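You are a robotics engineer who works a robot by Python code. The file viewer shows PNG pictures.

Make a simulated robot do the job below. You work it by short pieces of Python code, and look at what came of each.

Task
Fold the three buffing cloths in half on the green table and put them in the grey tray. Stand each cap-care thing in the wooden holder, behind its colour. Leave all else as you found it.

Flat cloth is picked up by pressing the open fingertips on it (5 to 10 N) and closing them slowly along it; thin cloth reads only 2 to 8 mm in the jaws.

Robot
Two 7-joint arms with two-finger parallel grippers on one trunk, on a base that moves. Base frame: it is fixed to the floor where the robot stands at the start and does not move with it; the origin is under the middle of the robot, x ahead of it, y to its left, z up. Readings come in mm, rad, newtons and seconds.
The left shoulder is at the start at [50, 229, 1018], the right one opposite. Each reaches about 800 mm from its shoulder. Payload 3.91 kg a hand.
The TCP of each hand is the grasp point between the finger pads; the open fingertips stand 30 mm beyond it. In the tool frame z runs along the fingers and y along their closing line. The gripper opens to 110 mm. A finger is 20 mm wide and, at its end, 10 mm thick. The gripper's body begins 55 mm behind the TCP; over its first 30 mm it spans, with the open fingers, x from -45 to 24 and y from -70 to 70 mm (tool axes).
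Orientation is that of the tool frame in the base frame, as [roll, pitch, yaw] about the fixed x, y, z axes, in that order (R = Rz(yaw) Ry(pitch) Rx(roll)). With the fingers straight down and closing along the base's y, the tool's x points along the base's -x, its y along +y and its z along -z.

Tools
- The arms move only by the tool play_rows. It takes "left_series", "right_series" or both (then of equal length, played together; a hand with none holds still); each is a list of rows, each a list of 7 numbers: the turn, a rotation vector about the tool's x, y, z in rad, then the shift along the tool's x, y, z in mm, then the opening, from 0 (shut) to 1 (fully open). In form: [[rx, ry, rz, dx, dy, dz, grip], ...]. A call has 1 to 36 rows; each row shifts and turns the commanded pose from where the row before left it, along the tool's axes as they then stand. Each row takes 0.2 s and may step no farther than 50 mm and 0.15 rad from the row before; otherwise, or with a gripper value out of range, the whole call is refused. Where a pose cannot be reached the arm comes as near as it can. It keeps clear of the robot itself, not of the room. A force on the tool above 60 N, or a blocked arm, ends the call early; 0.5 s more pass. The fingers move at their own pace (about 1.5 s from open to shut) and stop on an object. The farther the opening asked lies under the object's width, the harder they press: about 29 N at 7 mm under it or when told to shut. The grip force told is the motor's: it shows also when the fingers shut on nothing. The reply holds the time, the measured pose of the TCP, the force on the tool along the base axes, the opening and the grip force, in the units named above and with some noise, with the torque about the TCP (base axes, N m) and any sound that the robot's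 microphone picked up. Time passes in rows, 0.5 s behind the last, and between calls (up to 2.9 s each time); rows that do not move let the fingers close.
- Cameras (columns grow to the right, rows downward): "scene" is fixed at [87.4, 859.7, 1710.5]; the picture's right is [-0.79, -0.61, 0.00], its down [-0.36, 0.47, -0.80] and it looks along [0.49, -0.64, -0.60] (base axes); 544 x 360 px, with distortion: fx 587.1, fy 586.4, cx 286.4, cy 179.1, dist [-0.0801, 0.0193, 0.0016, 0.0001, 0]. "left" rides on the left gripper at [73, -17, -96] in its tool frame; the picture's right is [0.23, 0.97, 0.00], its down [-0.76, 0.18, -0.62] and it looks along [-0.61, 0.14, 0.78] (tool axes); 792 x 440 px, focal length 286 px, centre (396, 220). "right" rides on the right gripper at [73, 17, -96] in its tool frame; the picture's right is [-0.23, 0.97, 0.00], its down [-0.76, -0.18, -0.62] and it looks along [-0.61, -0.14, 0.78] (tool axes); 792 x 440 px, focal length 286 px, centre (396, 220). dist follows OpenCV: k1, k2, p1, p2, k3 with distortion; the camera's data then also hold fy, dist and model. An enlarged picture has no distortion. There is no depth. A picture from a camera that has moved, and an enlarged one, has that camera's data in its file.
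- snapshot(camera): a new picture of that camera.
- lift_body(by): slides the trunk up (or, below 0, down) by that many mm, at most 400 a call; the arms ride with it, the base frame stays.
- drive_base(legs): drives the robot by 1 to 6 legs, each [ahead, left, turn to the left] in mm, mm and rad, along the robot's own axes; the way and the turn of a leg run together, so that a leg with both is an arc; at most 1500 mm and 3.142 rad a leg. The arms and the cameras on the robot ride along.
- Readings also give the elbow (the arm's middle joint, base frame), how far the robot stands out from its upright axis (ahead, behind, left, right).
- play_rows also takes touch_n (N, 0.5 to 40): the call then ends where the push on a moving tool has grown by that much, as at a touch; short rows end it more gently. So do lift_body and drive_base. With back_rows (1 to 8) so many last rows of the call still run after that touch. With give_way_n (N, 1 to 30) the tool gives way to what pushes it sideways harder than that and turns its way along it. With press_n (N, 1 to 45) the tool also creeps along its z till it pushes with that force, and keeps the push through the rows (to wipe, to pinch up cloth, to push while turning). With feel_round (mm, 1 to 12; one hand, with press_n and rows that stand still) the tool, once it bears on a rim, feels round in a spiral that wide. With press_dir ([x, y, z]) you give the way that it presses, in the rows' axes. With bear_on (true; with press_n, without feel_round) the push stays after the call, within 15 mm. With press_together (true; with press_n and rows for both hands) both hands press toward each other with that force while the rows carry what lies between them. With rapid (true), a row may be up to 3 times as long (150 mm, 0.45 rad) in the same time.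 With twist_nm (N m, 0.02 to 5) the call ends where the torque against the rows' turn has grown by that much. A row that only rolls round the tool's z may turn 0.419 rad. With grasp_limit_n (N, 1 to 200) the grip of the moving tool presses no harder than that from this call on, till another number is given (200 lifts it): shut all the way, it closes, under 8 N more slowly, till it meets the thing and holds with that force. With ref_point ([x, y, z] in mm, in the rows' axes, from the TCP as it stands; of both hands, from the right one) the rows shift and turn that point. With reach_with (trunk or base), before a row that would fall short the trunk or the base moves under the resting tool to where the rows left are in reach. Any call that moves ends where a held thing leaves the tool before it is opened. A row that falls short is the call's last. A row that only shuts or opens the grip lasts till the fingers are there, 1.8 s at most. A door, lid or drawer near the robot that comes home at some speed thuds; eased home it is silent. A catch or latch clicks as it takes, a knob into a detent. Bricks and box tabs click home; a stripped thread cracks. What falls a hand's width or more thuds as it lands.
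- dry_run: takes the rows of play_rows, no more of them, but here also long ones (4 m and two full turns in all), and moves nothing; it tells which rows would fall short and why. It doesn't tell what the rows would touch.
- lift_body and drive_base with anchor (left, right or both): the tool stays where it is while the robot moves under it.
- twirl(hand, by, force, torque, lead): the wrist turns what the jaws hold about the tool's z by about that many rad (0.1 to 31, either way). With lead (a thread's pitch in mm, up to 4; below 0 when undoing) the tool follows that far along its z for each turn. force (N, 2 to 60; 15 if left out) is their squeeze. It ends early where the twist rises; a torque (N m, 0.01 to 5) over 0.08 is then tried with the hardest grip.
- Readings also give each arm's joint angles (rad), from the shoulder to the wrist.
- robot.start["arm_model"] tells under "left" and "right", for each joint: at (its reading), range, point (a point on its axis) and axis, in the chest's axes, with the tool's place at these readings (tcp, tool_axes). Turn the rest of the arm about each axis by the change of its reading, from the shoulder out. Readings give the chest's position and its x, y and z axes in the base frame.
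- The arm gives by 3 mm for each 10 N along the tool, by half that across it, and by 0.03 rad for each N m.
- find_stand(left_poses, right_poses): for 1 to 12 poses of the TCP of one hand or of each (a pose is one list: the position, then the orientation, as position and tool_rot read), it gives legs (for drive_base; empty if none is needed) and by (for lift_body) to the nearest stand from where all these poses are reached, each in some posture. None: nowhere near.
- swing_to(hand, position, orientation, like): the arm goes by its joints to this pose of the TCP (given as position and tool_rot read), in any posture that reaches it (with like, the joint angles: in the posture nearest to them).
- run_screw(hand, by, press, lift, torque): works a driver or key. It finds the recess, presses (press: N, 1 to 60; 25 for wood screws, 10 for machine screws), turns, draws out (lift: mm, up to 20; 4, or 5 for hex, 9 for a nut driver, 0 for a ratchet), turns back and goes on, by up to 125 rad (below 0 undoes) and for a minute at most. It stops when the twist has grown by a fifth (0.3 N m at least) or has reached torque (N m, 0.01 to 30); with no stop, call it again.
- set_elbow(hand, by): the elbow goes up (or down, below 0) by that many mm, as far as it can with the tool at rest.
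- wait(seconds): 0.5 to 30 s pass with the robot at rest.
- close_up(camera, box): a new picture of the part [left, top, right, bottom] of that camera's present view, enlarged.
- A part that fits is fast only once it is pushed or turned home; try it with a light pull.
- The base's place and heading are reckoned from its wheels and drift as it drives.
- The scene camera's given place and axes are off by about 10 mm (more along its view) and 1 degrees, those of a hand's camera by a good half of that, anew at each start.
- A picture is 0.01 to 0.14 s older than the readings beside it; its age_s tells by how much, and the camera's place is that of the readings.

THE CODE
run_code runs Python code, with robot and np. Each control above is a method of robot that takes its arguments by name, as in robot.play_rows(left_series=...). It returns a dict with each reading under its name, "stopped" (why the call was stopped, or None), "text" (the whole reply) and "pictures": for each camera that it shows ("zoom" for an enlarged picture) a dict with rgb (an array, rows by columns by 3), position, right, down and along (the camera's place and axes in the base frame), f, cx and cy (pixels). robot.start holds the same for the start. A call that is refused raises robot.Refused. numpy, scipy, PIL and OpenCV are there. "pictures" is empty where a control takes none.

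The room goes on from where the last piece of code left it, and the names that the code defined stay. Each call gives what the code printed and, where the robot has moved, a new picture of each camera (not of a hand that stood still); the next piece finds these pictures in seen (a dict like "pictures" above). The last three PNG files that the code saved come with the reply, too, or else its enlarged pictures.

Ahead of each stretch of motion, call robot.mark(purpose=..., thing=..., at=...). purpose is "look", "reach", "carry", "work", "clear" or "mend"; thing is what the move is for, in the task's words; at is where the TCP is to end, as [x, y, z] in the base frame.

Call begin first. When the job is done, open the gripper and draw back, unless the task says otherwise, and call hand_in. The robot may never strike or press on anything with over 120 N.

Request:
begin()

```text
The code runs in /workdir/runs/start0.
time_s: 0.0
left_position: [463.8, 111.1, 981.0]
left_tool_rot: [-3.136, -0.002, 3.136]
left_force: [0.0, 0.0, 0.0]
left_torque: [0.0, 0.0, 0.0]
left_opening: 109.9
left_grasp_force: 0.0
left_joint angles: [1.963, 0.518, -1.623, 1.585, 1.92, -1.703, 1.079]
left_elbow: [308.0, 365.0, 1123.8]
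right_position: [477.1, -262.0, 1028.1]
right_tool_rot: [-3.136, -0.009, 3.138]
right_force: [0.0, 0.0, 0.0]
right_torque: [0.0, 0.0, 0.0]
right_opening: 109.9
right_grasp_force: 0.1
right_joint angles: [2.281, 0.761, -1.984, 1.497, -1.082, 1.723, -2.475]
right_elbow: [234.9, -428.9, 1165.9]
trunk travel left (down, up): [-238.0, 265.0]
robot x, y, heading: [-1.7, 2.3, 0.002]
stands out: [530.0, 300.0, 430.0, 500.0]
chest position: [0.3, -0.1, 1017.7]
chest axes: [[1.0, 0.0, 0.0], [0.0, 1.0, 0.0], [0.0, 0.0, 1.0]]
at 0 s; pictures: scene, right, left
```

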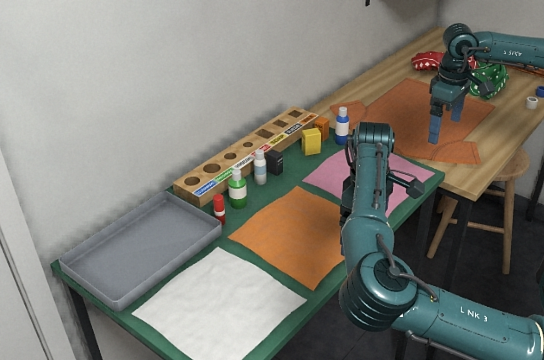

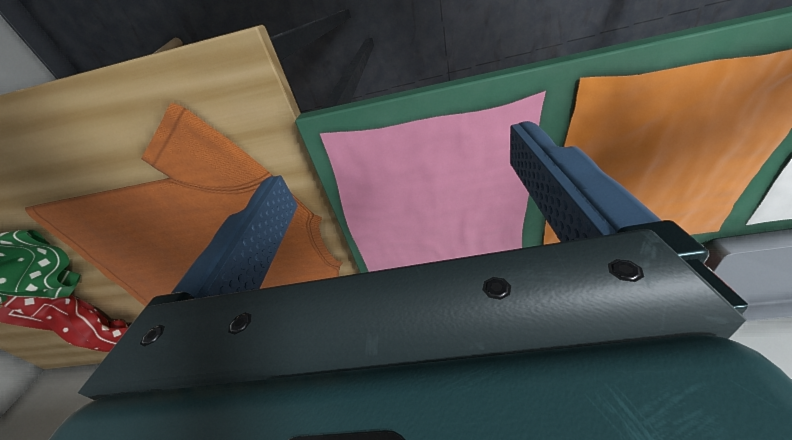

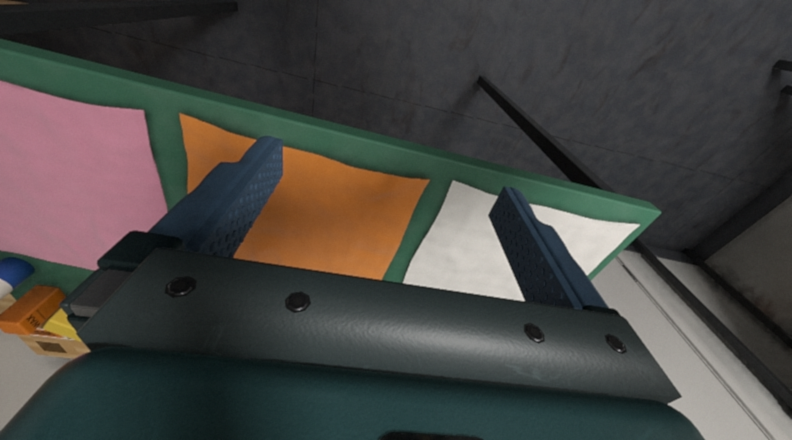

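```python
import numpy as np, cv2, json
from PIL import Image
print(robot.start.keys())
for k,v in robot.start.items():
    if k not in ('pictures','text'): print(k, v)
for c,p in robot.start['pictures'].items():
    print(c, {k:(v if k!='rgb' else v.shape) for k,v in p.items()})
r=robot.close_up(camera='scene', box=[165,90,365,230])
z=r['pictures']['zoom']; print({k:(v if k!='rgb' else v.shape) for k,v in z.items()})
```

```text
dict_keys(['stopped', 'text', 'time_s', 'left_position', 'left_tool_rot', 'left_force', 'left_torque', 'left_opening', 'left_grasp_force', 'left_joint angles', 'left_elbow', 'right_position', 'right_tool_rot', 'right_force', 'right_torque', 'right_opening', 'right_grasp_force', 'right_joint angles', 'right_elbow', 'trunk travel left (down, up)', 'robot x, y, heading', 'stands out', 'chest position', 'chest axes', 'pictures', 'arm_model'])
stopped None
time_s 0.0
left_position [463.8, 111.1, 981.0]
left_tool_rot [-3.136, -0.002, 3.136]
left_force [0.0, 0.0, 0.0]
left_torque [0.0, 0.0, 0.0]
left_opening 109.9
left_grasp_force 0.0
left_joint angles [1.963, 0.518, -1.623, 1.585, 1.92, -1.703, 1.079]
left_elbow [308.0, 365.0, 1123.8]
right_position [477.1, -262.0, 1028.1]
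right_tool_rot [-3.136, -0.009, 3.138]
right_force [0.0, 0.0, 0.0]
right_torque [0.0, 0.0, 0.0]
right_opening 109.9
right_grasp_force 0.1
right_joint angles [2.281, 0.761, -1.984, 1.497, -1.082, 1.723, -2.475]
right_elbow [234.9, -428.9, 1165.9]
trunk travel left (down, up) [-238.0, 265.0]
robot x, y, heading [-1.7, 2.3, 0.002]
stands out [530.0, 300.0, 430.0, 500.0]
chest position [0.3, -0.1, 1017.7]
chest axes [[1.0, 0.0, 0.0], [0.0, 1.0, 0.0], [0.0, 0.0, 1.0]]
arm_model {'left': {'at': [1.96384, 0.51784, -1.62385, 1.58511, 1.91969, -1.70292, 1.07792], 'range': [[-1.15192, 2.96706], [-0.40143, 2.56563], [-2.56563, 2.56563], [0.03491, 2.51327], [-2.86234, 2.86234], [-2.00713, 2.00713], [-3.00197, 3.00197]], 'point': [[50.0, 164.6, 0.0], [50.0, 229.0, 0.0], [124.6, 275.0, 30.9], [308.4, 365.1, 106.0], [369.2, 290.8, 125.7], [464.2, 112.3, 153.3], [464.1, 112.0, 98.3]], 'axis': [[0.0, -1.0, 0.0], [-0.3829, 0.0, 0.9238], [-0.8027, -0.4949, -0.3327], [0.3581, 0.0461, -0.9325], [-0.4654, 0.8747, -0.1355], [-0.8831, -0.4692, 0.0042], [0.002, 0.0053, 1.0]], 'slides': [False, False, False, False, False, False, False], 'tcp': [463.8, 111.3, -36.7], 'tool_axes': [[-1.0, 0.0045, 0.0019], [0.0045, 1.0, -0.0053], [-0.002, -0.0053, -1.0]]}, 'right': {'at': [2.28149, 0.76061, -1.98514, 1.49679, -1.08263, 1.72194, -2.474], 'range': [[-1.15192, 2.96706], [-0.40143, 2.56563], [-2.56563, 2.56563], [0.03491, 2.51327], [-2.86234, 2.86234], [-2.00713, 2.00713], [-3.00197, 3.00197]], 'point': [[50.0, -164.6, 0.0], [50.0, -229.0, 0.0], [101.1, -293.1, 43.9], [235.0, -429.4, 148.6], [319.7, -385.6, 171.4], [478.7, -261.1, 200.2], [478.3, -261.3, 145.2]], 'axis': [[0.0, -1.0, 0.0], [0.6523, 0.0, -0.7579], [0.5491, -0.6894, 0.4726], [-0.3868, 0.2916, 0.8748], [0.7794, 0.6104, 0.1411], [-0.6167, 0.7872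, 0.001], [-0.0081, -0.0051, -1.0]], 'slides': [False, False, False, False, False, False, False], 'tcp': [477.2, -262.0, 10.2], 'tool_axes': [[-1.0, 0.0031, 0.0081], [0.003, 1.0, -0.0051], [-0.0081, -0.0051, -1.0]]}}
scene {'position': array([  87.4,  859.7, 1710.5]), 'right': array([-0.792 , -0.6105,  0.    ]), 'down': array([-0.3648,  0.4733, -0.8018]), 'along': array([ 0.4895, -0.635 , -0.5976]), 'f': 587.1, 'cx': 286.4, 'cy': 179.1, 'fy': 586.4, 'dist': array([-0.0801,  0.0193,  0.0016,  0.0001,  0.    ]), 'model': 'radial', 'age_s': 0.103, 'rgb': (360, 544, 3)}
right {'position': array([ 404.5, -244.5, 1124.1]), 'right': array([ 0.2317,  0.9727, -0.0085]), 'down': array([ 0.7653, -0.1769,  0.6188]), 'along': array([ 0.6005, -0.1498, -0.7855]), 'f': 286.0, 'cx': 396.0, 'cy': 220.0, 'age_s': 0.028, 'rgb': (440, 792, 3)}
left {'position': array([ 390.6,   97.5, 1076.8]), 'right': array([-0.2214,  0.9751, -0.0066]), 'down': array([0.7633, 0.1774, 0.6212]), 'along': array([ 0.6069,  0.1325, -0.7837]), 'f': 286.0, 'cx': 396.0, 'cy': 220.0, 'age_s': 0.042, 'rgb': (440, 792, 3)}
{'position': array([  87.4,  859.7, 1710.5]), 'right': array([-0.792 , -0.6105,  0.    ]), 'down': array([-0.3648,  0.4733, -0.8018]), 'along': array([ 0.4895, -0.635 , -0.5976]), 'f': 1493.5, 'cx': 326.9, 'cy': 228.3, 'age_s': 0.103, 'rgb': (358, 544, 3)}
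at 0 s; pictures: 002_zoom.png
```

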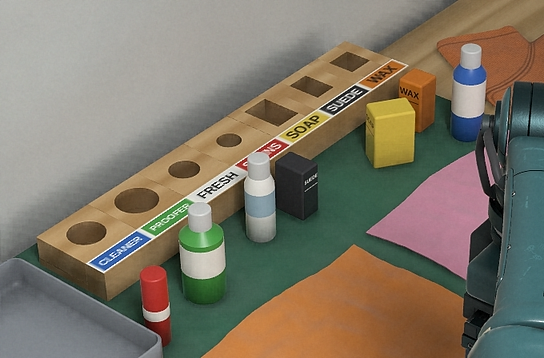

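```python
import os
Z={}
def zoom(name,cam,box,save=True):
    r=robot.close_up(camera=cam, box=box)
    z=r['pictures']['zoom']; Z[name]=z
    return z
def show(z,name,s=2):
    im=Image.fromarray(z['rgb']); im=im.resize((int(im.width*s),int(im.height*s)),Image.LANCZOS); im.save(name+'.png')
zoom('a','scene',[165,140,275,230]); zoom('b','scene',[245,95,360,185]); zoom('c','scene',[40,170,250,330])
for n in 'abc':
    show(Z[n],'z'+n,2); print({k:(v if k!='rgb' else v.shape) for k,v in Z[n].items()})
```

```text
{'position': array([  87.4,  859.7, 1710.5]), 'right': array([-0.792 , -0.6105,  0.    ]), 'down': array([-0.3648,  0.4733, -0.8018]), 'along': array([ 0.4895, -0.635 , -0.5976]), 'f': 2325.4, 'cx': 535.8, 'cy': 155.9, 'age_s': 0.103, 'rgb': (358, 544, 3)}
{'position': array([  87.4,  859.7, 1710.5]), 'right': array([-0.792 , -0.6105,  0.    ]), 'down': array([-0.3648,  0.4733, -0.8018]), 'along': array([ 0.4895, -0.635 , -0.5976]), 'f': 2327.7, 'cx': 207.7, 'cy': 334.9, 'age_s': 0.103, 'rgb': (358, 544, 3)}
{'position': array([  87.4,  859.7, 1710.5]), 'right': array([-0.792 , -0.6105,  0.    ]), 'down': array([-0.3648,  0.4733, -0.8018]), 'along': array([ 0.4895, -0.635 , -0.5976]), 'f': 1290.2, 'cx': 587.7, 'cy': 20.7, 'age_s': 0.103, 'rgb': (358, 544, 3)}
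at 0 s; pictures: za.png, zb.png, zc.png
```

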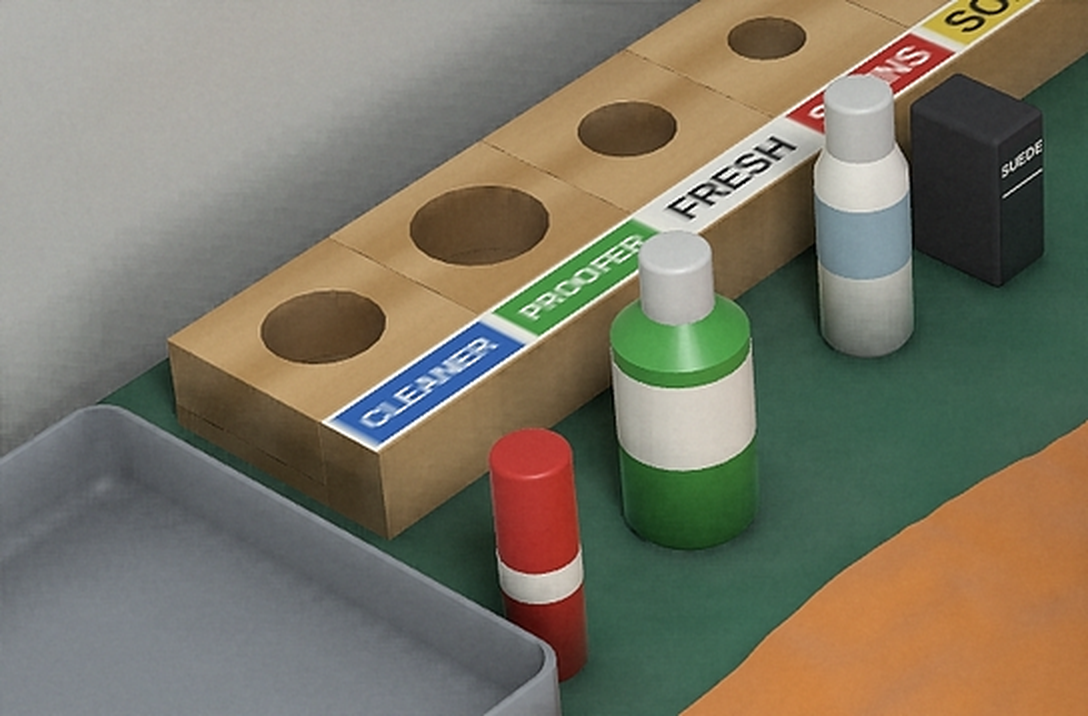

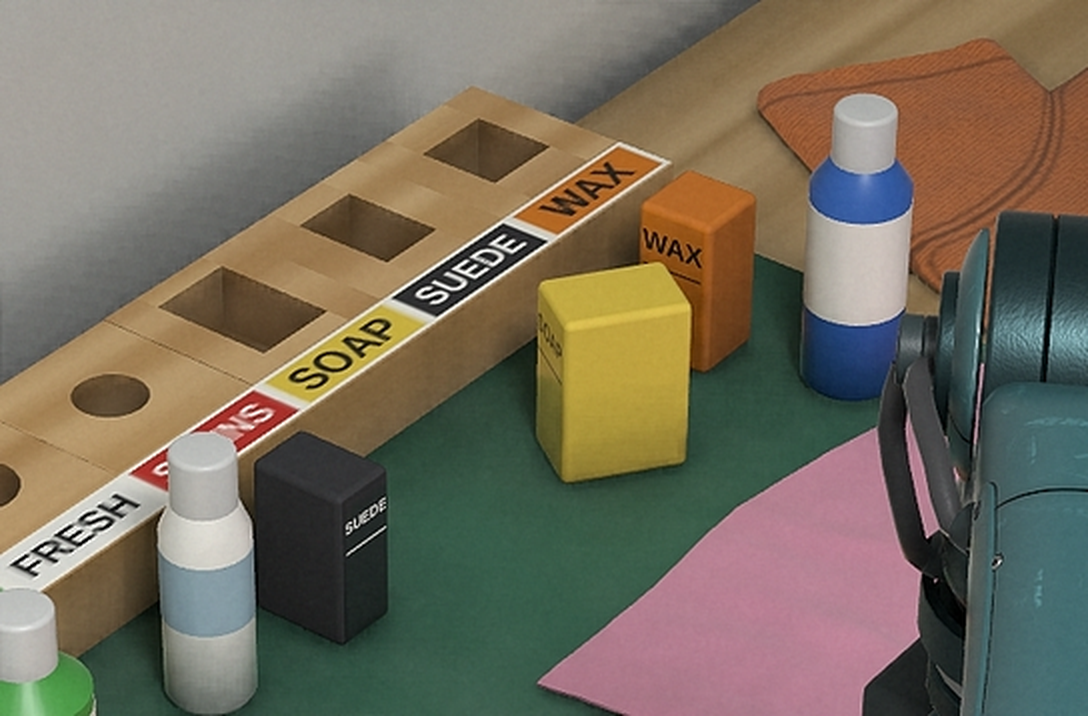

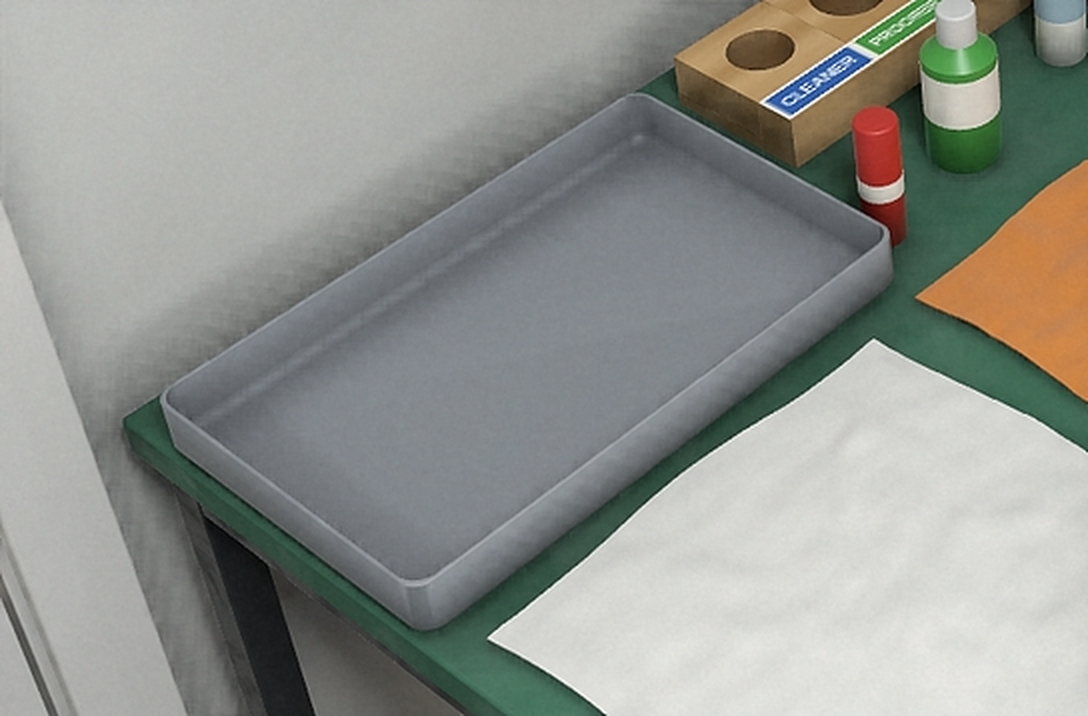

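```python
from scipy.spatial.transform import Rotation as Rot
def ray(p,u,v):
    fy=p.get('fy',p['f'])
    x=(u-p['cx'])/p['f']; y=(v-p['cy'])/fy
    if 'dist' in p and p['dist'] is not None:
        K=np.array([[p['f'],0,p['cx']],[0,fy,p['cy']],[0,0,1.]])
        x,y=cv2.undistortPoints(np.array([[[u,v]]],float),K,np.array(p['dist'],float))[0,0]
    d=x*np.array(p['right'])+y*np.array(p['down'])+np.array(p['along'])
    return np.array(p['position'],float), d/np.linalg.norm(d)
def onz(p,u,v,z):
    o,d=ray(p,u,v); return o+d*(z-o[2])/d[2]
def proj(p,P):
    P=np.atleast_2d(np.array(P,float))-np.array(p['position'])
    c=np.stack([P@p['right'],P@p['down'],P@p['along']],1)
    fy=p.get('fy',p['f'])
    K=np.array([[p['f'],0,p['cx']],[0,fy,p['cy']],[0,0,1.]])
    D=np.array(p['dist'],float) if 'dist' in p else np.zeros(5)
    return cv2.projectPoints(c,np.zeros(3),np.zeros(3),K,D)[0][:,0]
def tri(obs):
    A=np.zeros((3,3));b=np.zeros(3);rs=[]
    for p,u,v in obs:
        o,d=ray(p,u,v);M=np.eye(3)-np.outer(d,d);A+=M;b+=M@o;rs.append((o,M))
    X=np.linalg.solve(A,b)
    return X,[round(float(np.linalg.norm(M@(X-o))),1) for o,M in rs]
S0=robot.start['pictures']
np.set_printoptions(precision=1,suppress=True)
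show(S0['scene'],'s0',3); show(S0['left'],'l0',2); show(S0['right'],'r0',2)
```

```text
at 0 s; pictures: s0.png, l0.png, r0.png
```

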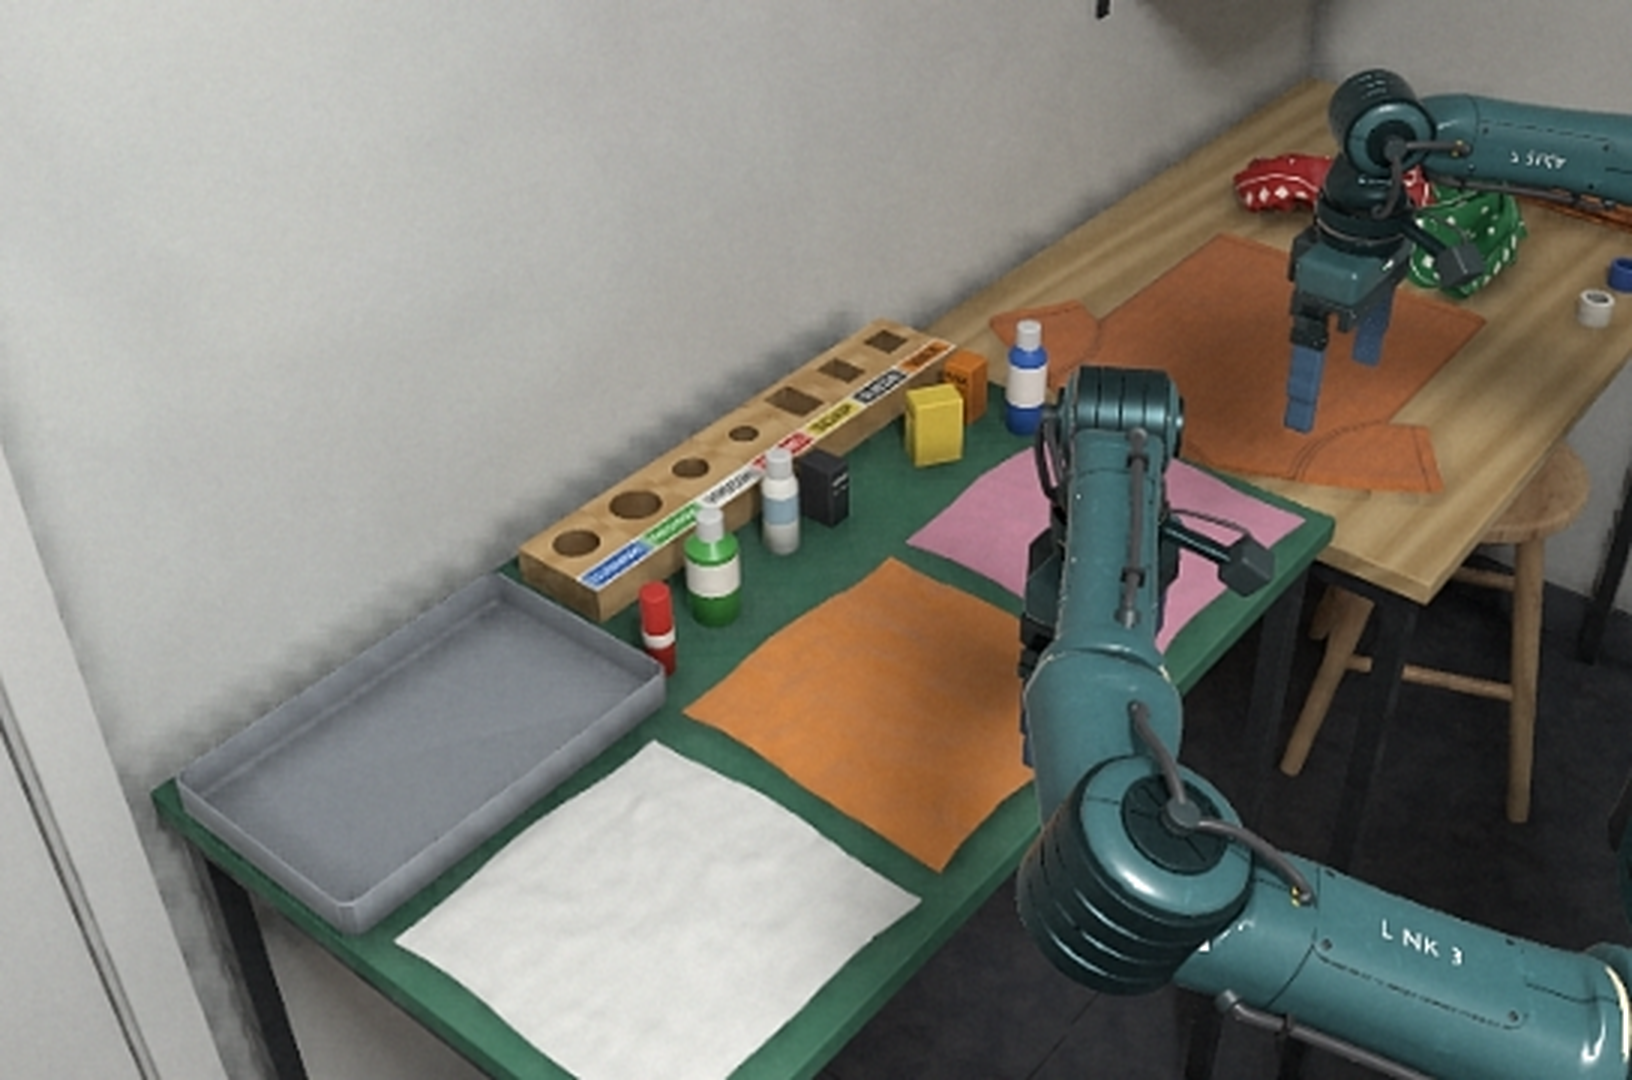

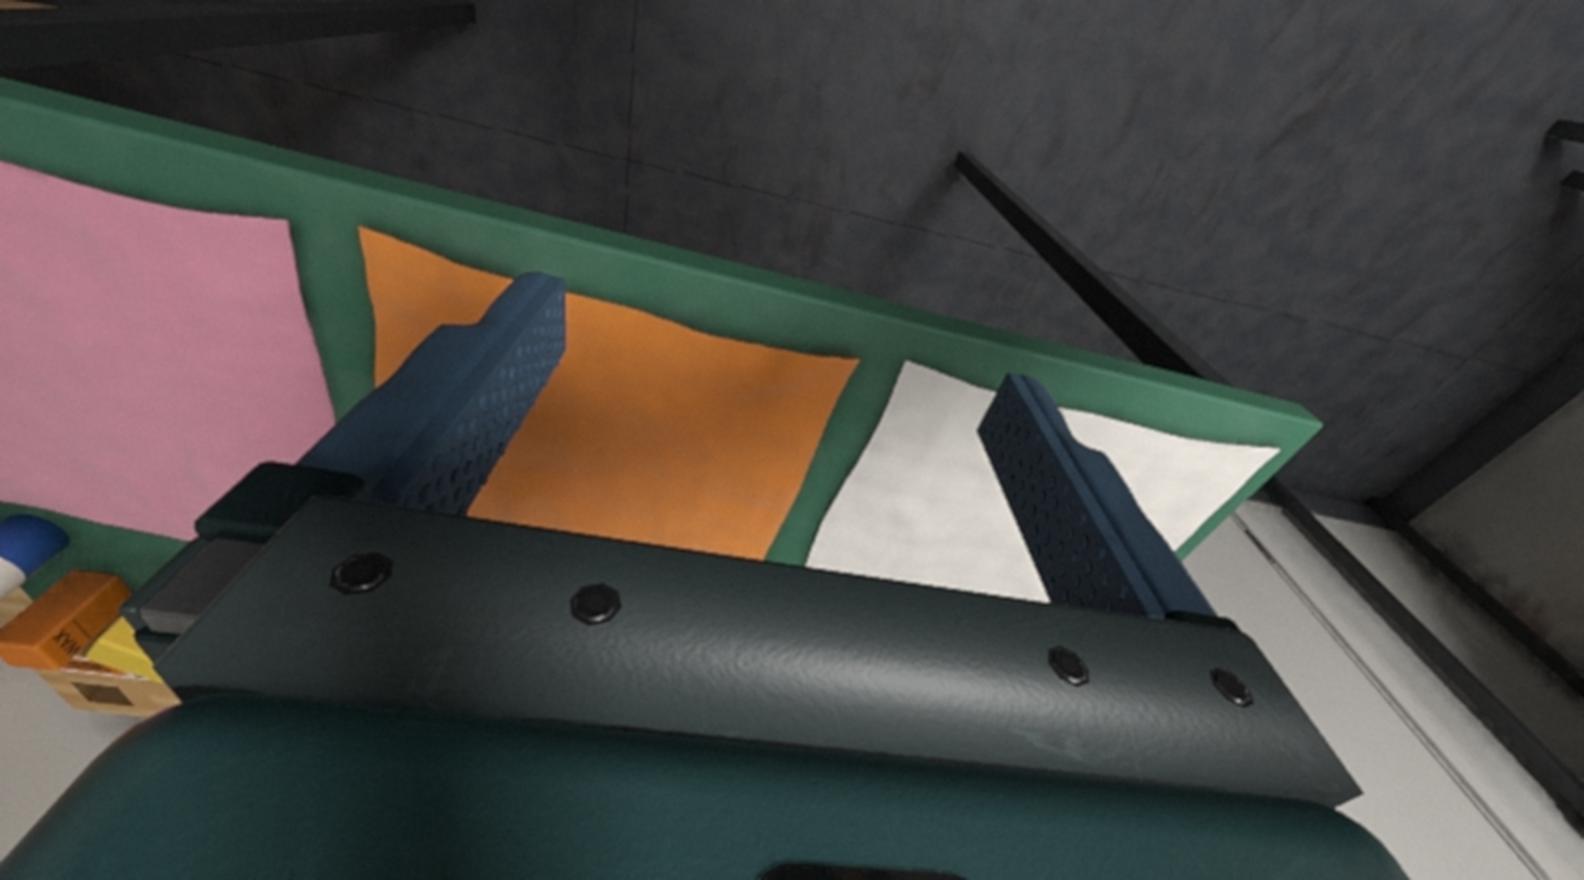

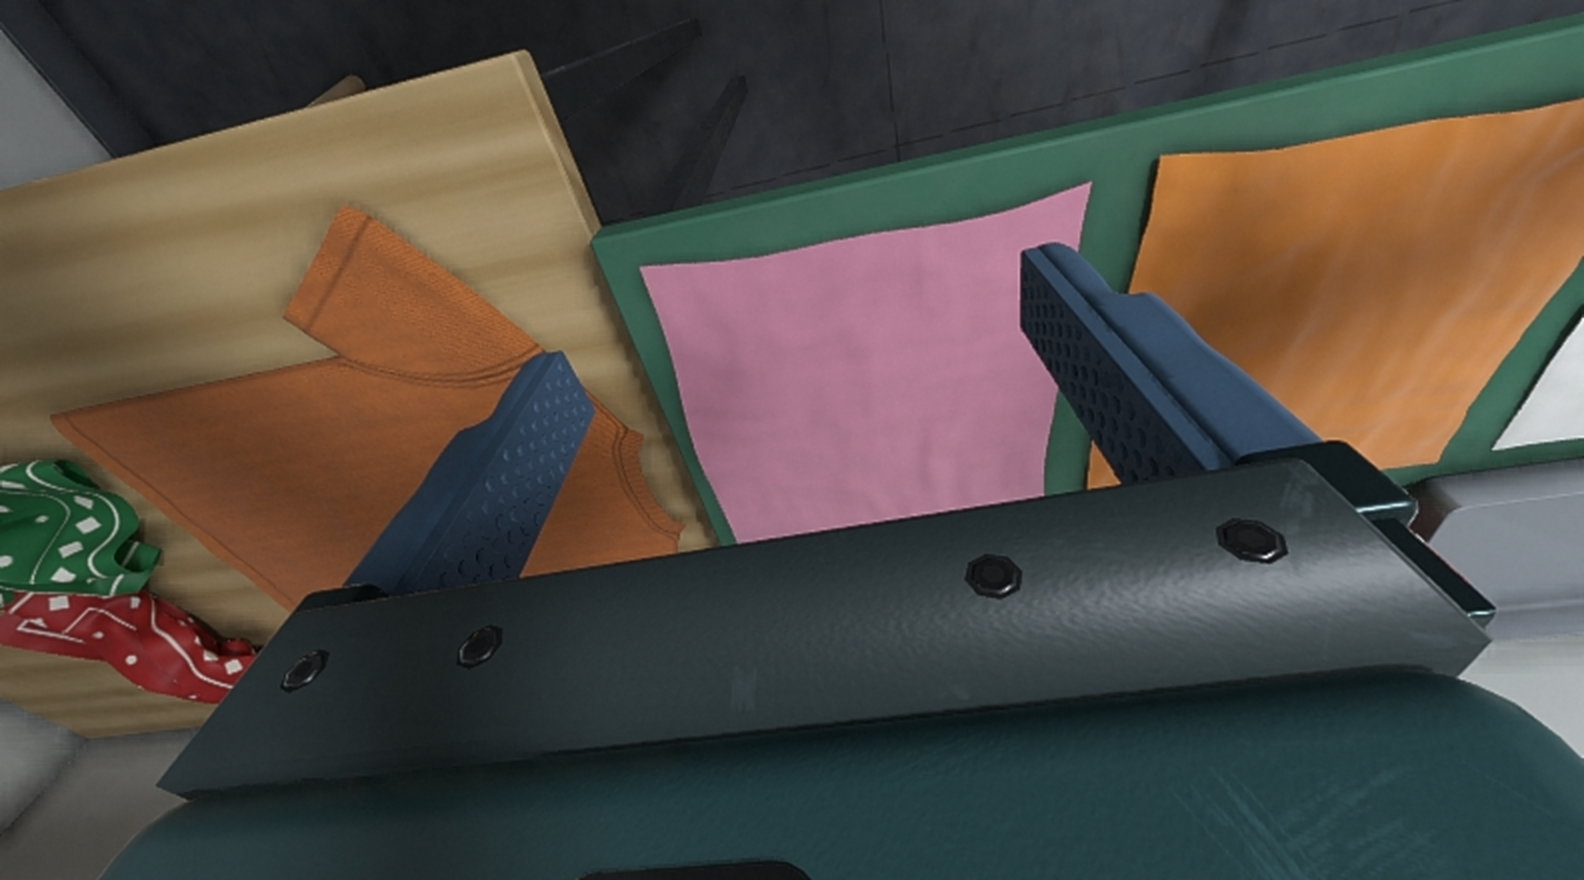

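```python
s,l,r_=S0['scene'],S0['left'],S0['right']
def O(p,U,V,k): return (p,U/k,V/k)
pts={
'pink_nr':[O(s,1305,520,3),O(r_,640,267,2)],
'pink_nl':[O(l,289,220,2),O(r_,1092,182,2)],
'or_nr':[O(l,358,226,2),O(r_,1160,156,2)],
'or_nl':[O(l,860,360,2),O(s,941,872,3)],
'wh_nr':[O(l,906,360,2),O(s,921,901,3)],
'or_fl':[O(r_,1440,462,2),O(s,683,712,3)],
'wh_fr':[O(r_,1491,449,2),O(s,654,740,3)],
'tab_nr':[O(r_,592,241,2),O(s,1335,520,3)],
}
for k,o in pts.items(): print(k,*tri(o))
```

```text
pink_nr [ 520.5 -360.2  804.2] [14.2, 14.2]
pink_nl [ 520.9 -112.6  806.5] [4.3, 4.3]
or_nr [515.6 -80.9 808.2] [4.6, 4.6]
or_nl [545.2 168.3 802.7] [4.9, 4.9]
wh_nr [542.3 194.7 798.3] [5.4, 5.4]
or_fl [791.8 157.9 800.7] [8.7, 8.7]
wh_fr [789.7 192.2 798. ] [9.2, 9.2]
tab_nr [ 500.2 -379.8  803.6] [14.3, 14.3]
at 0 s; pictures: none, as the robot has not moved
```

```python
def topview(p,z,xr=(430,1100),yr=(-450,560),s=1.4,grid=True):
    ys=np.arange(yr[1],yr[0],-1/s); xs=np.arange(xr[1],xr[0],-1/s)
    Y,X=np.meshgrid(ys,xs)
    P=np.stack([X.ravel(),Y.ravel(),np.full(X.size,z)],1)-np.array(p['position'])
    c=np.stack([P@p['right'],P@p['down'],P@p['along']],1)
    x=c[:,0]/c[:,2];y=c[:,1]/c[:,2]
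    if 'dist' in p:
        k1,k2,p1,p2,k3=p['dist'];r2=x*x+y*y;rad=1+k1*r2+k2*r2*r2+k3*r2**3
        x,y=x*rad+2*p1*x*y+p2*(r2+2*x*x),y*rad+p1*(r2+2*y*y)+2*p2*x*y
    u=x*p['f']+p['cx']-0.5;v=y*p.get('fy',p['f'])+p['cy']-0.5
    u[c[:,2]<=0]=-10
    im=cv2.remap(p['rgb'],u.reshape(X.shape).astype('f4'),v.reshape(X.shape).astype('f4'),cv2.INTER_CUBIC)
    if grid:
        st=grid if grid is not True else 100
        for gy in range(int(np.ceil(yr[0]/st)*st),int(yr[1]),st):
            U=int(round((yr[1]-gy)*s)); cv2.line(im,(U,0),(U,im.shape[0]),(255,255,0),1); cv2.putText(im,str(gy),(U+2,12),0,0.45,(255,255,0),1)
        for gx in range(int(np.ceil(xr[0]/st)*st),int(xr[1]),st):
            V=int(round((xr[1]-gx)*s)); cv2.line(im,(0,V),(im.shape[1],V),(255,255,0),1); cv2.putText(im,str(gx),(2,V-2),0,0.45,(255,255,0),1)
    return im
for n,p in (('ts',s),('tl',l),('tr',r_)): Image.fromarray(topview(p,800)).save(n+'.png')
```

```text
at 0 s; pictures: ts.png, tl.png, tr.png
```

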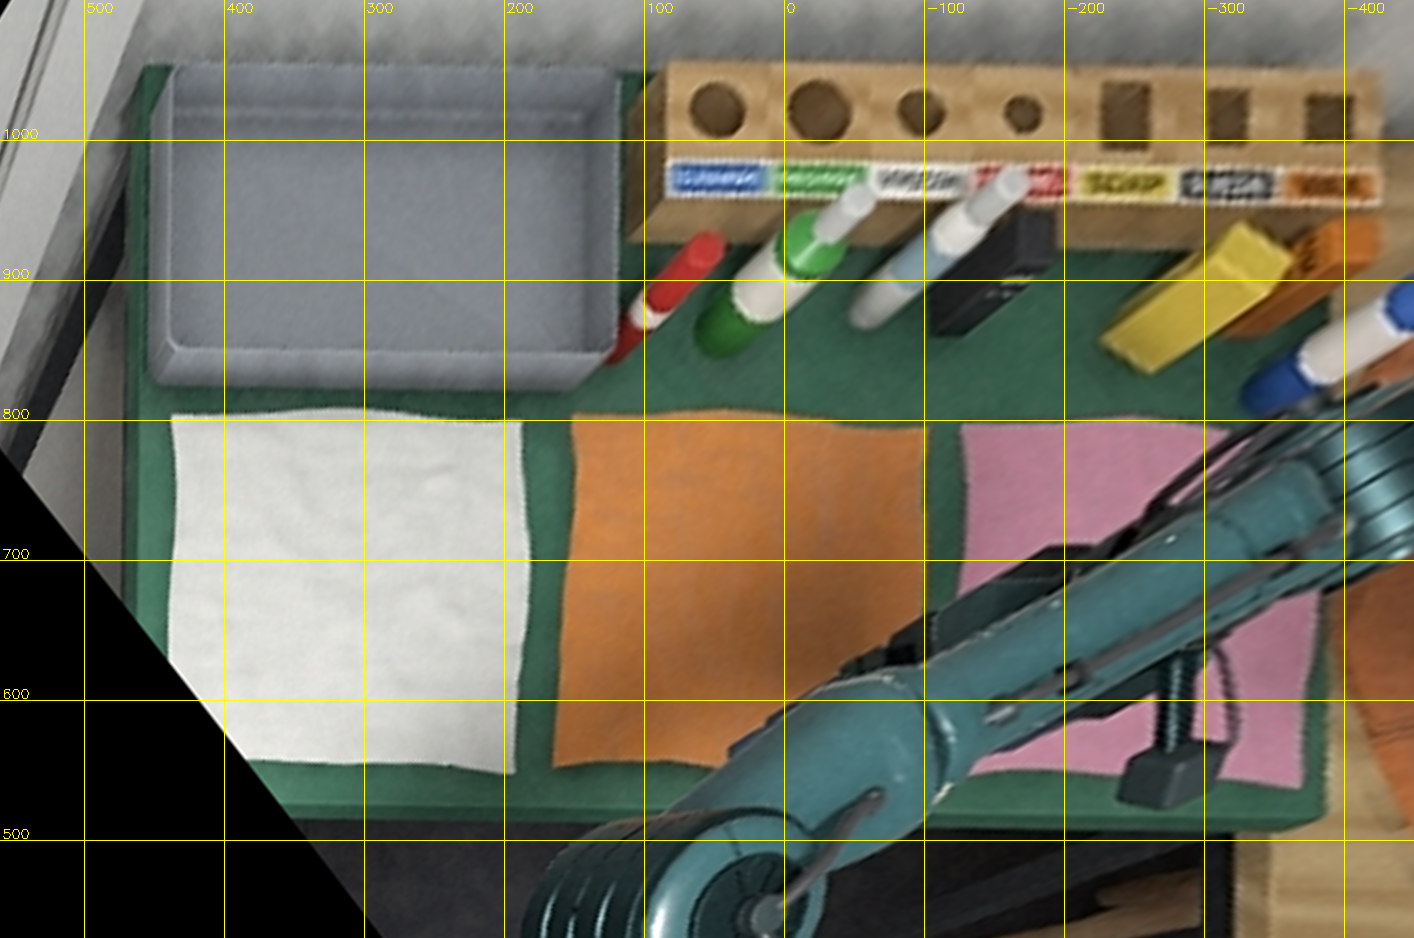

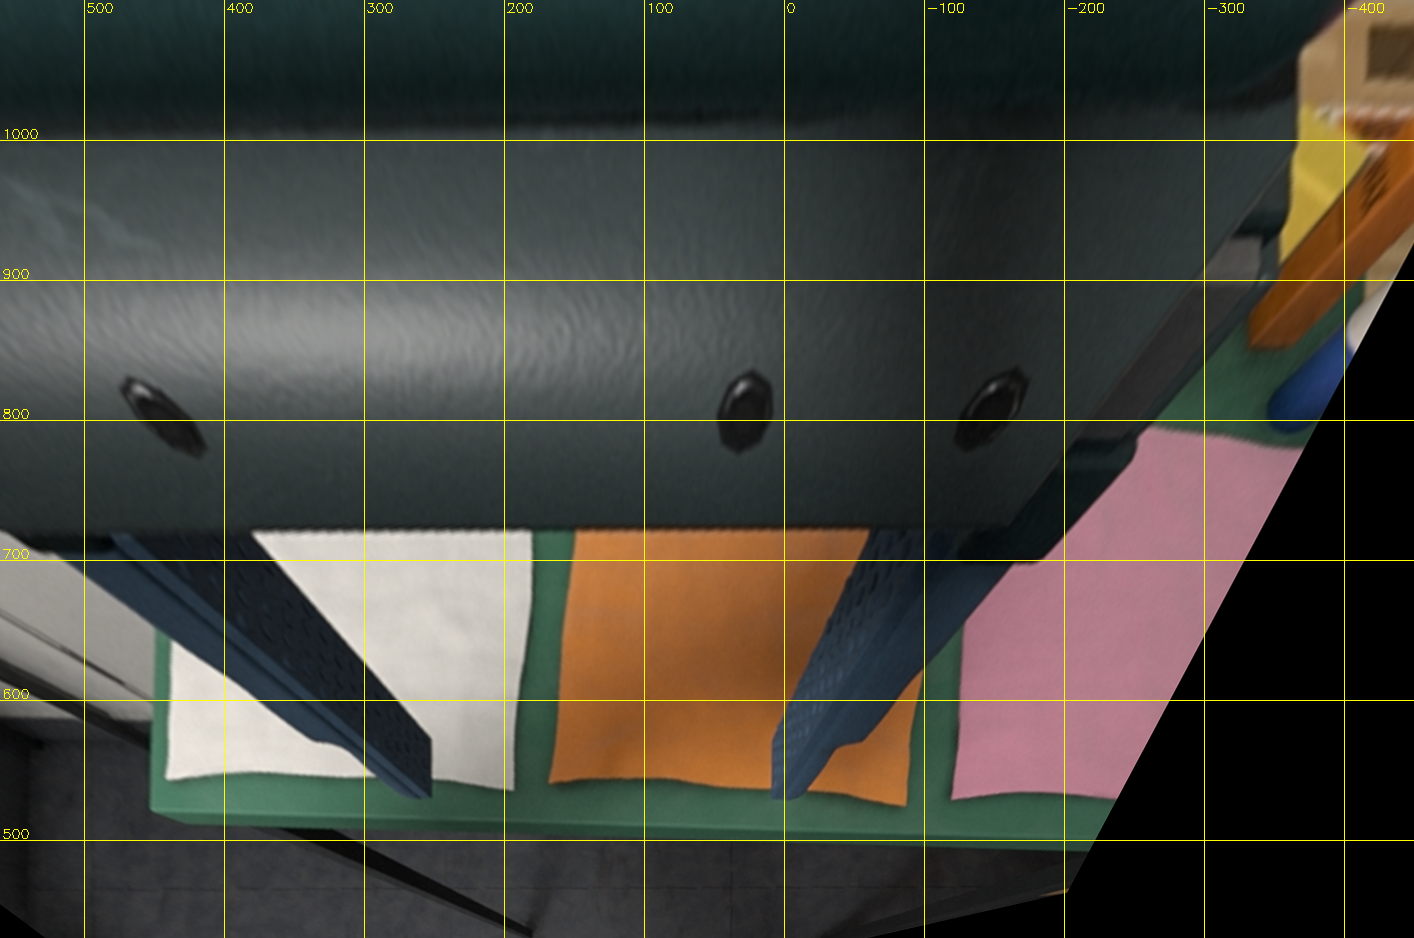

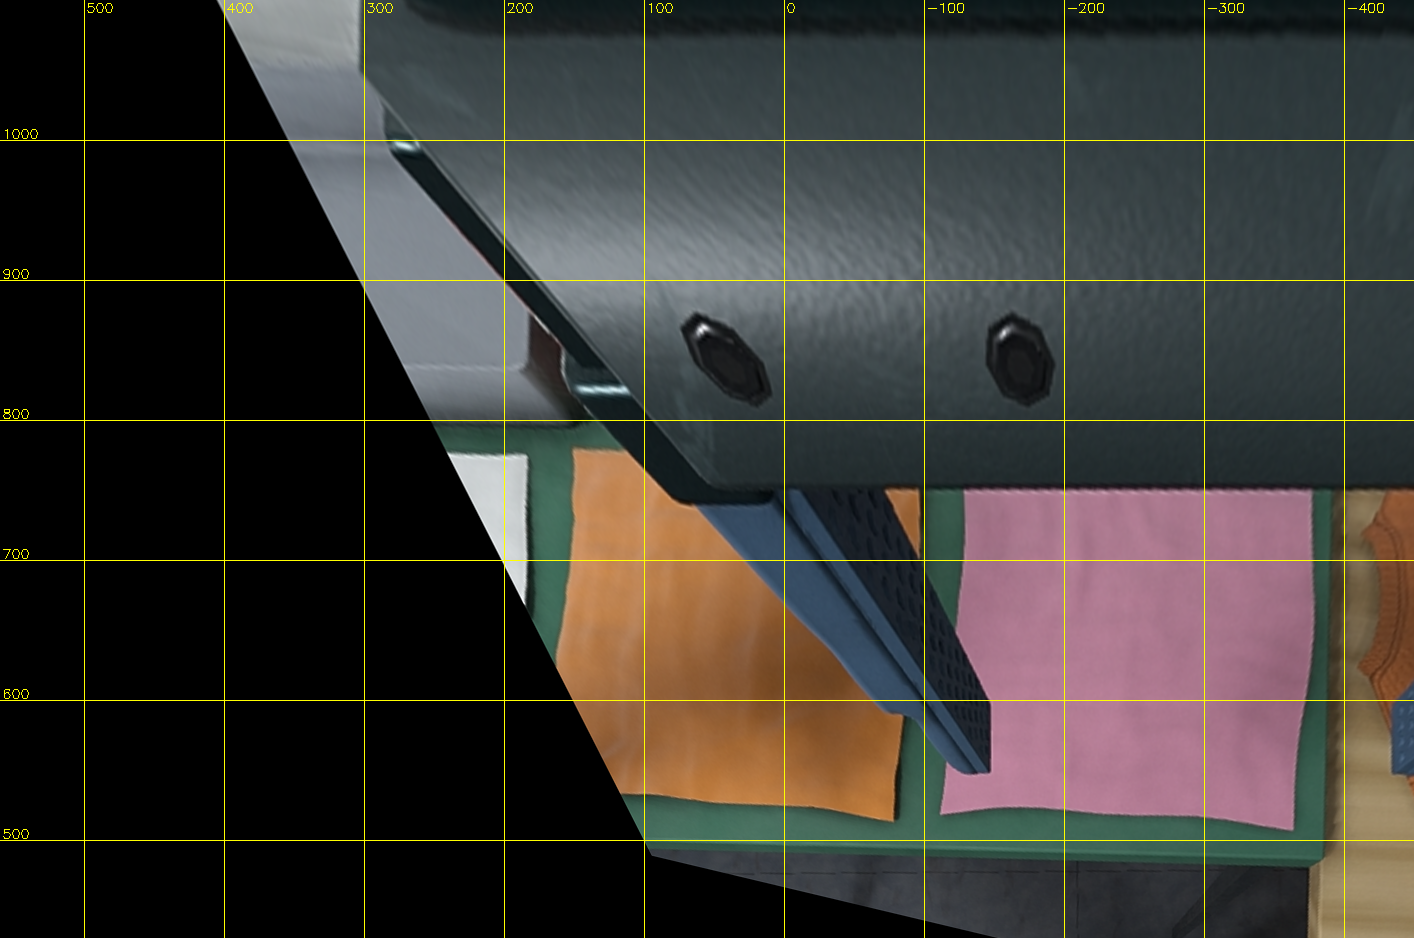

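```python
for n,p in (('fs',s),('fl',l),('fr',r_)):
    im=topview(p,0,xr=(-300,1300),yr=(-1300,1300),s=0.55,grid=200)
    im=(255*(im/255.)**0.55).astype('u1')
    Image.fromarray(im).save(n+'.png')
print('wood corner',tri([O(s,1430,587,3),O(r_,522,52,2)]))
```

```text
wood corner (array([ 407.6, -379. ,  780.2]), [12.1, 12.1])
at 0 s; pictures: fs.png, fl.png, fr.png
```

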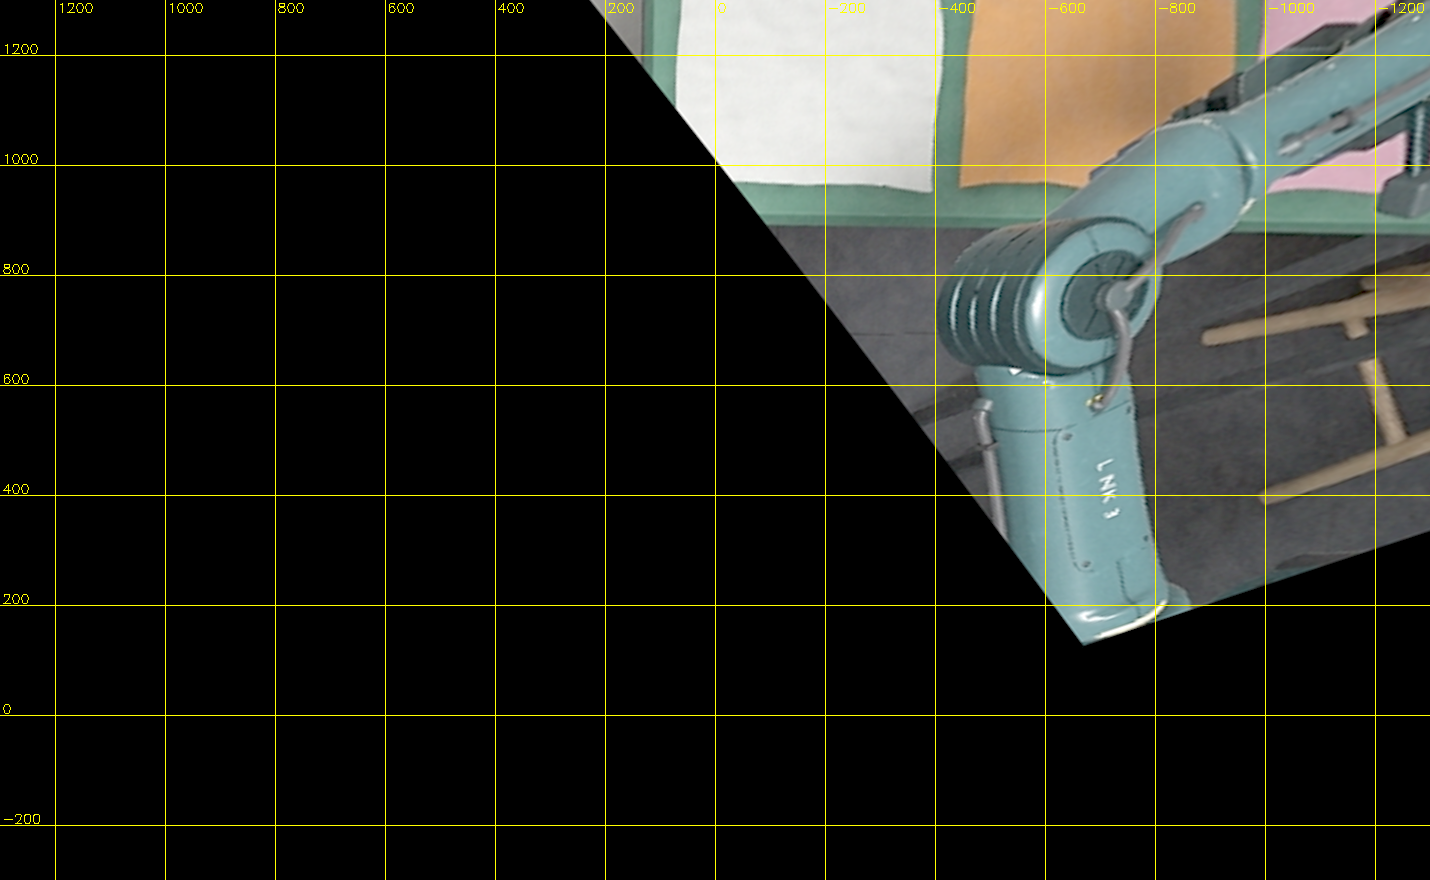

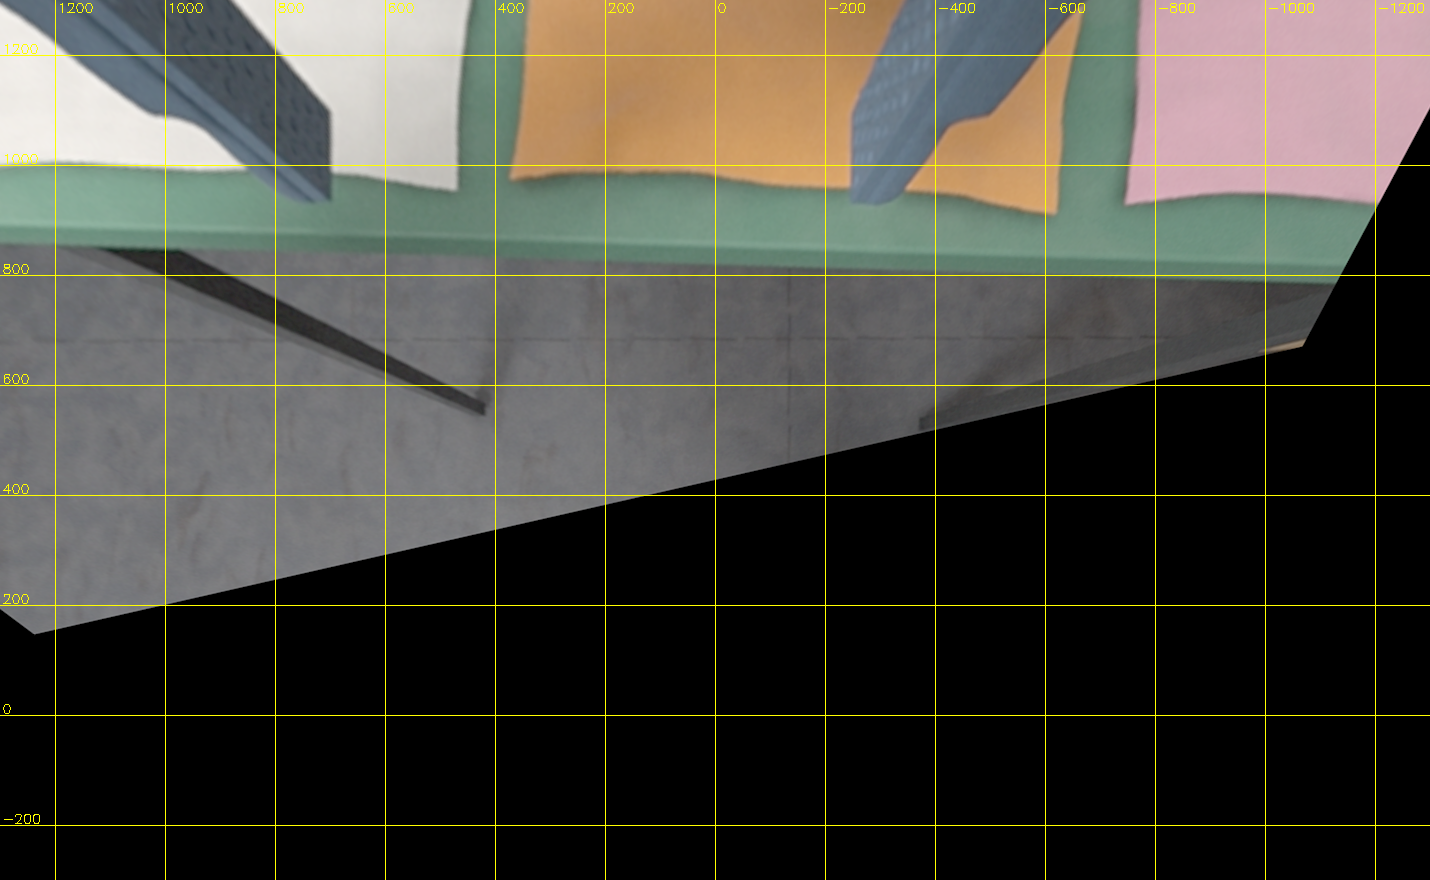

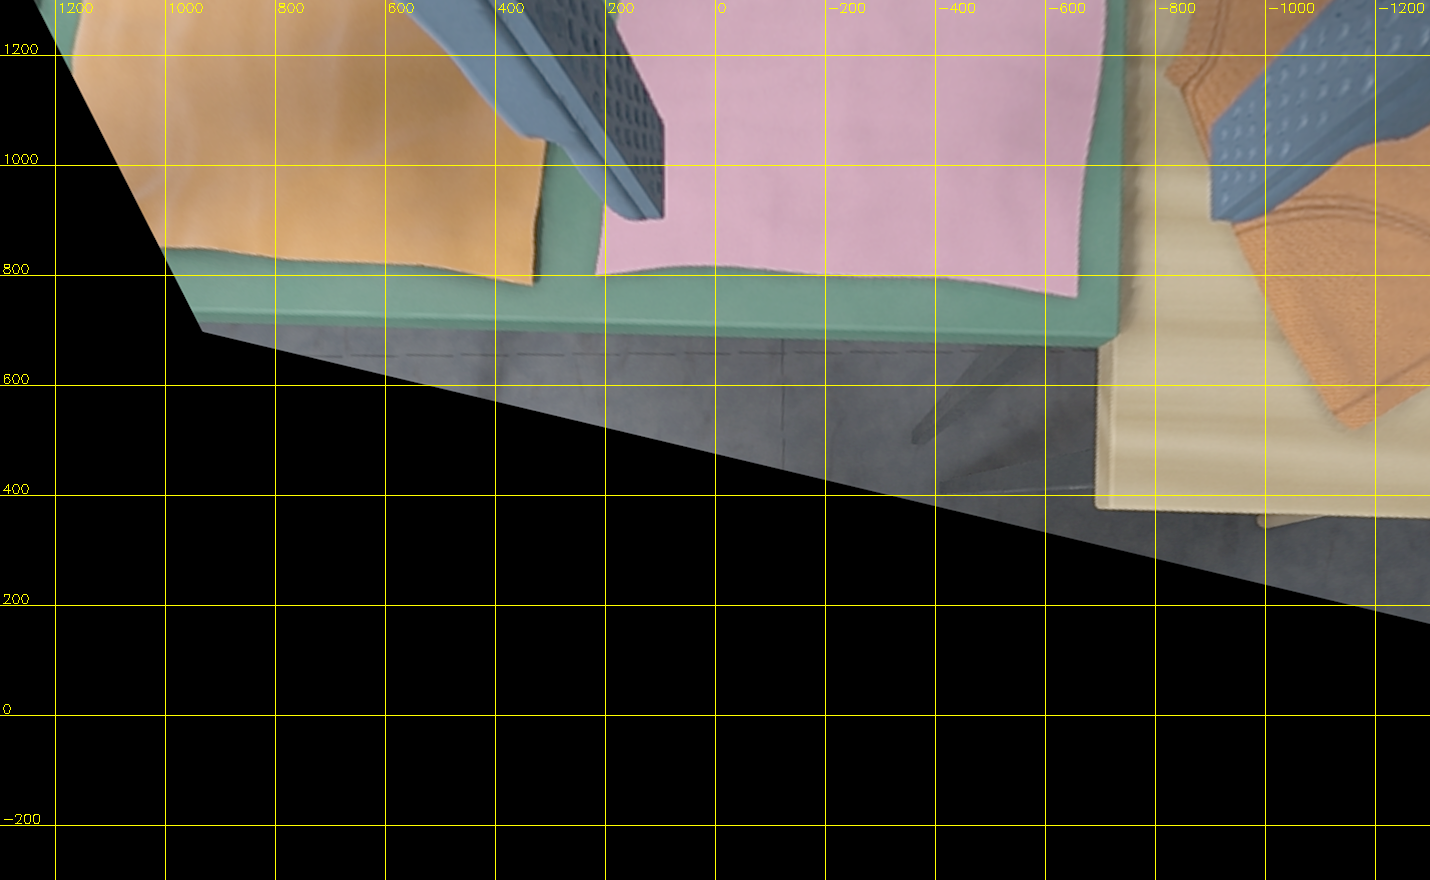

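```python
def Rof(rot): return Rot.from_euler('xyz',rot).as_matrix()
st0=robot.start
def fingerpts(pos,rot,op):
    R=Rof(rot);out=[]
    for sy in(-1,1):
        for sx in(-1,1):
            out.append(np.array(pos)+R@np.array([10*sx,sy*op/2,30]))
    return np.array(out)
def draw(z,P,s=2,col=(255,0,0)):
    im=cv2.resize(z['rgb'],None,fx=s,fy=s,interpolation=cv2.INTER_CUBIC)
    if P is not None:
        for u,v in proj(z,P)*s: cv2.circle(im,(int(round(u-.5)),int(round(v-.5))),3,col,-1)
    return im
rows=[]
for h,boxes in (('left',[[215,125,335,195],[450,175,570,245]]),('right',[[220,160,340,230],[470,110,590,180]])):
    ims=[]
    for i,b in enumerate(boxes):
        z=zoom(h+'f%d'%i,h,b); ims.append(draw(z,fingerpts(st0[h+'_position'],st0[h+'_tool_rot'],109.9),1))
    rows.append(np.hstack(ims))
Image.fromarray(np.vstack(rows)).save('f.png')
z=zoom('sf','scene',[400,85,490,155]); Image.fromarray(draw(z,fingerpts(st0['right_position'],st0['right_tool_rot'],109.9),2)).save('sf.png')
print([Z[k]['rgb'].shape for k in Z])
```

```text
[(358, 544, 3), (358, 544, 3), (358, 544, 3), (440, 792, 3), (440, 792, 3), (440, 792, 3), (440, 792, 3), (358, 544, 3)]
at 0 s; pictures: f.png, sf.png
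```

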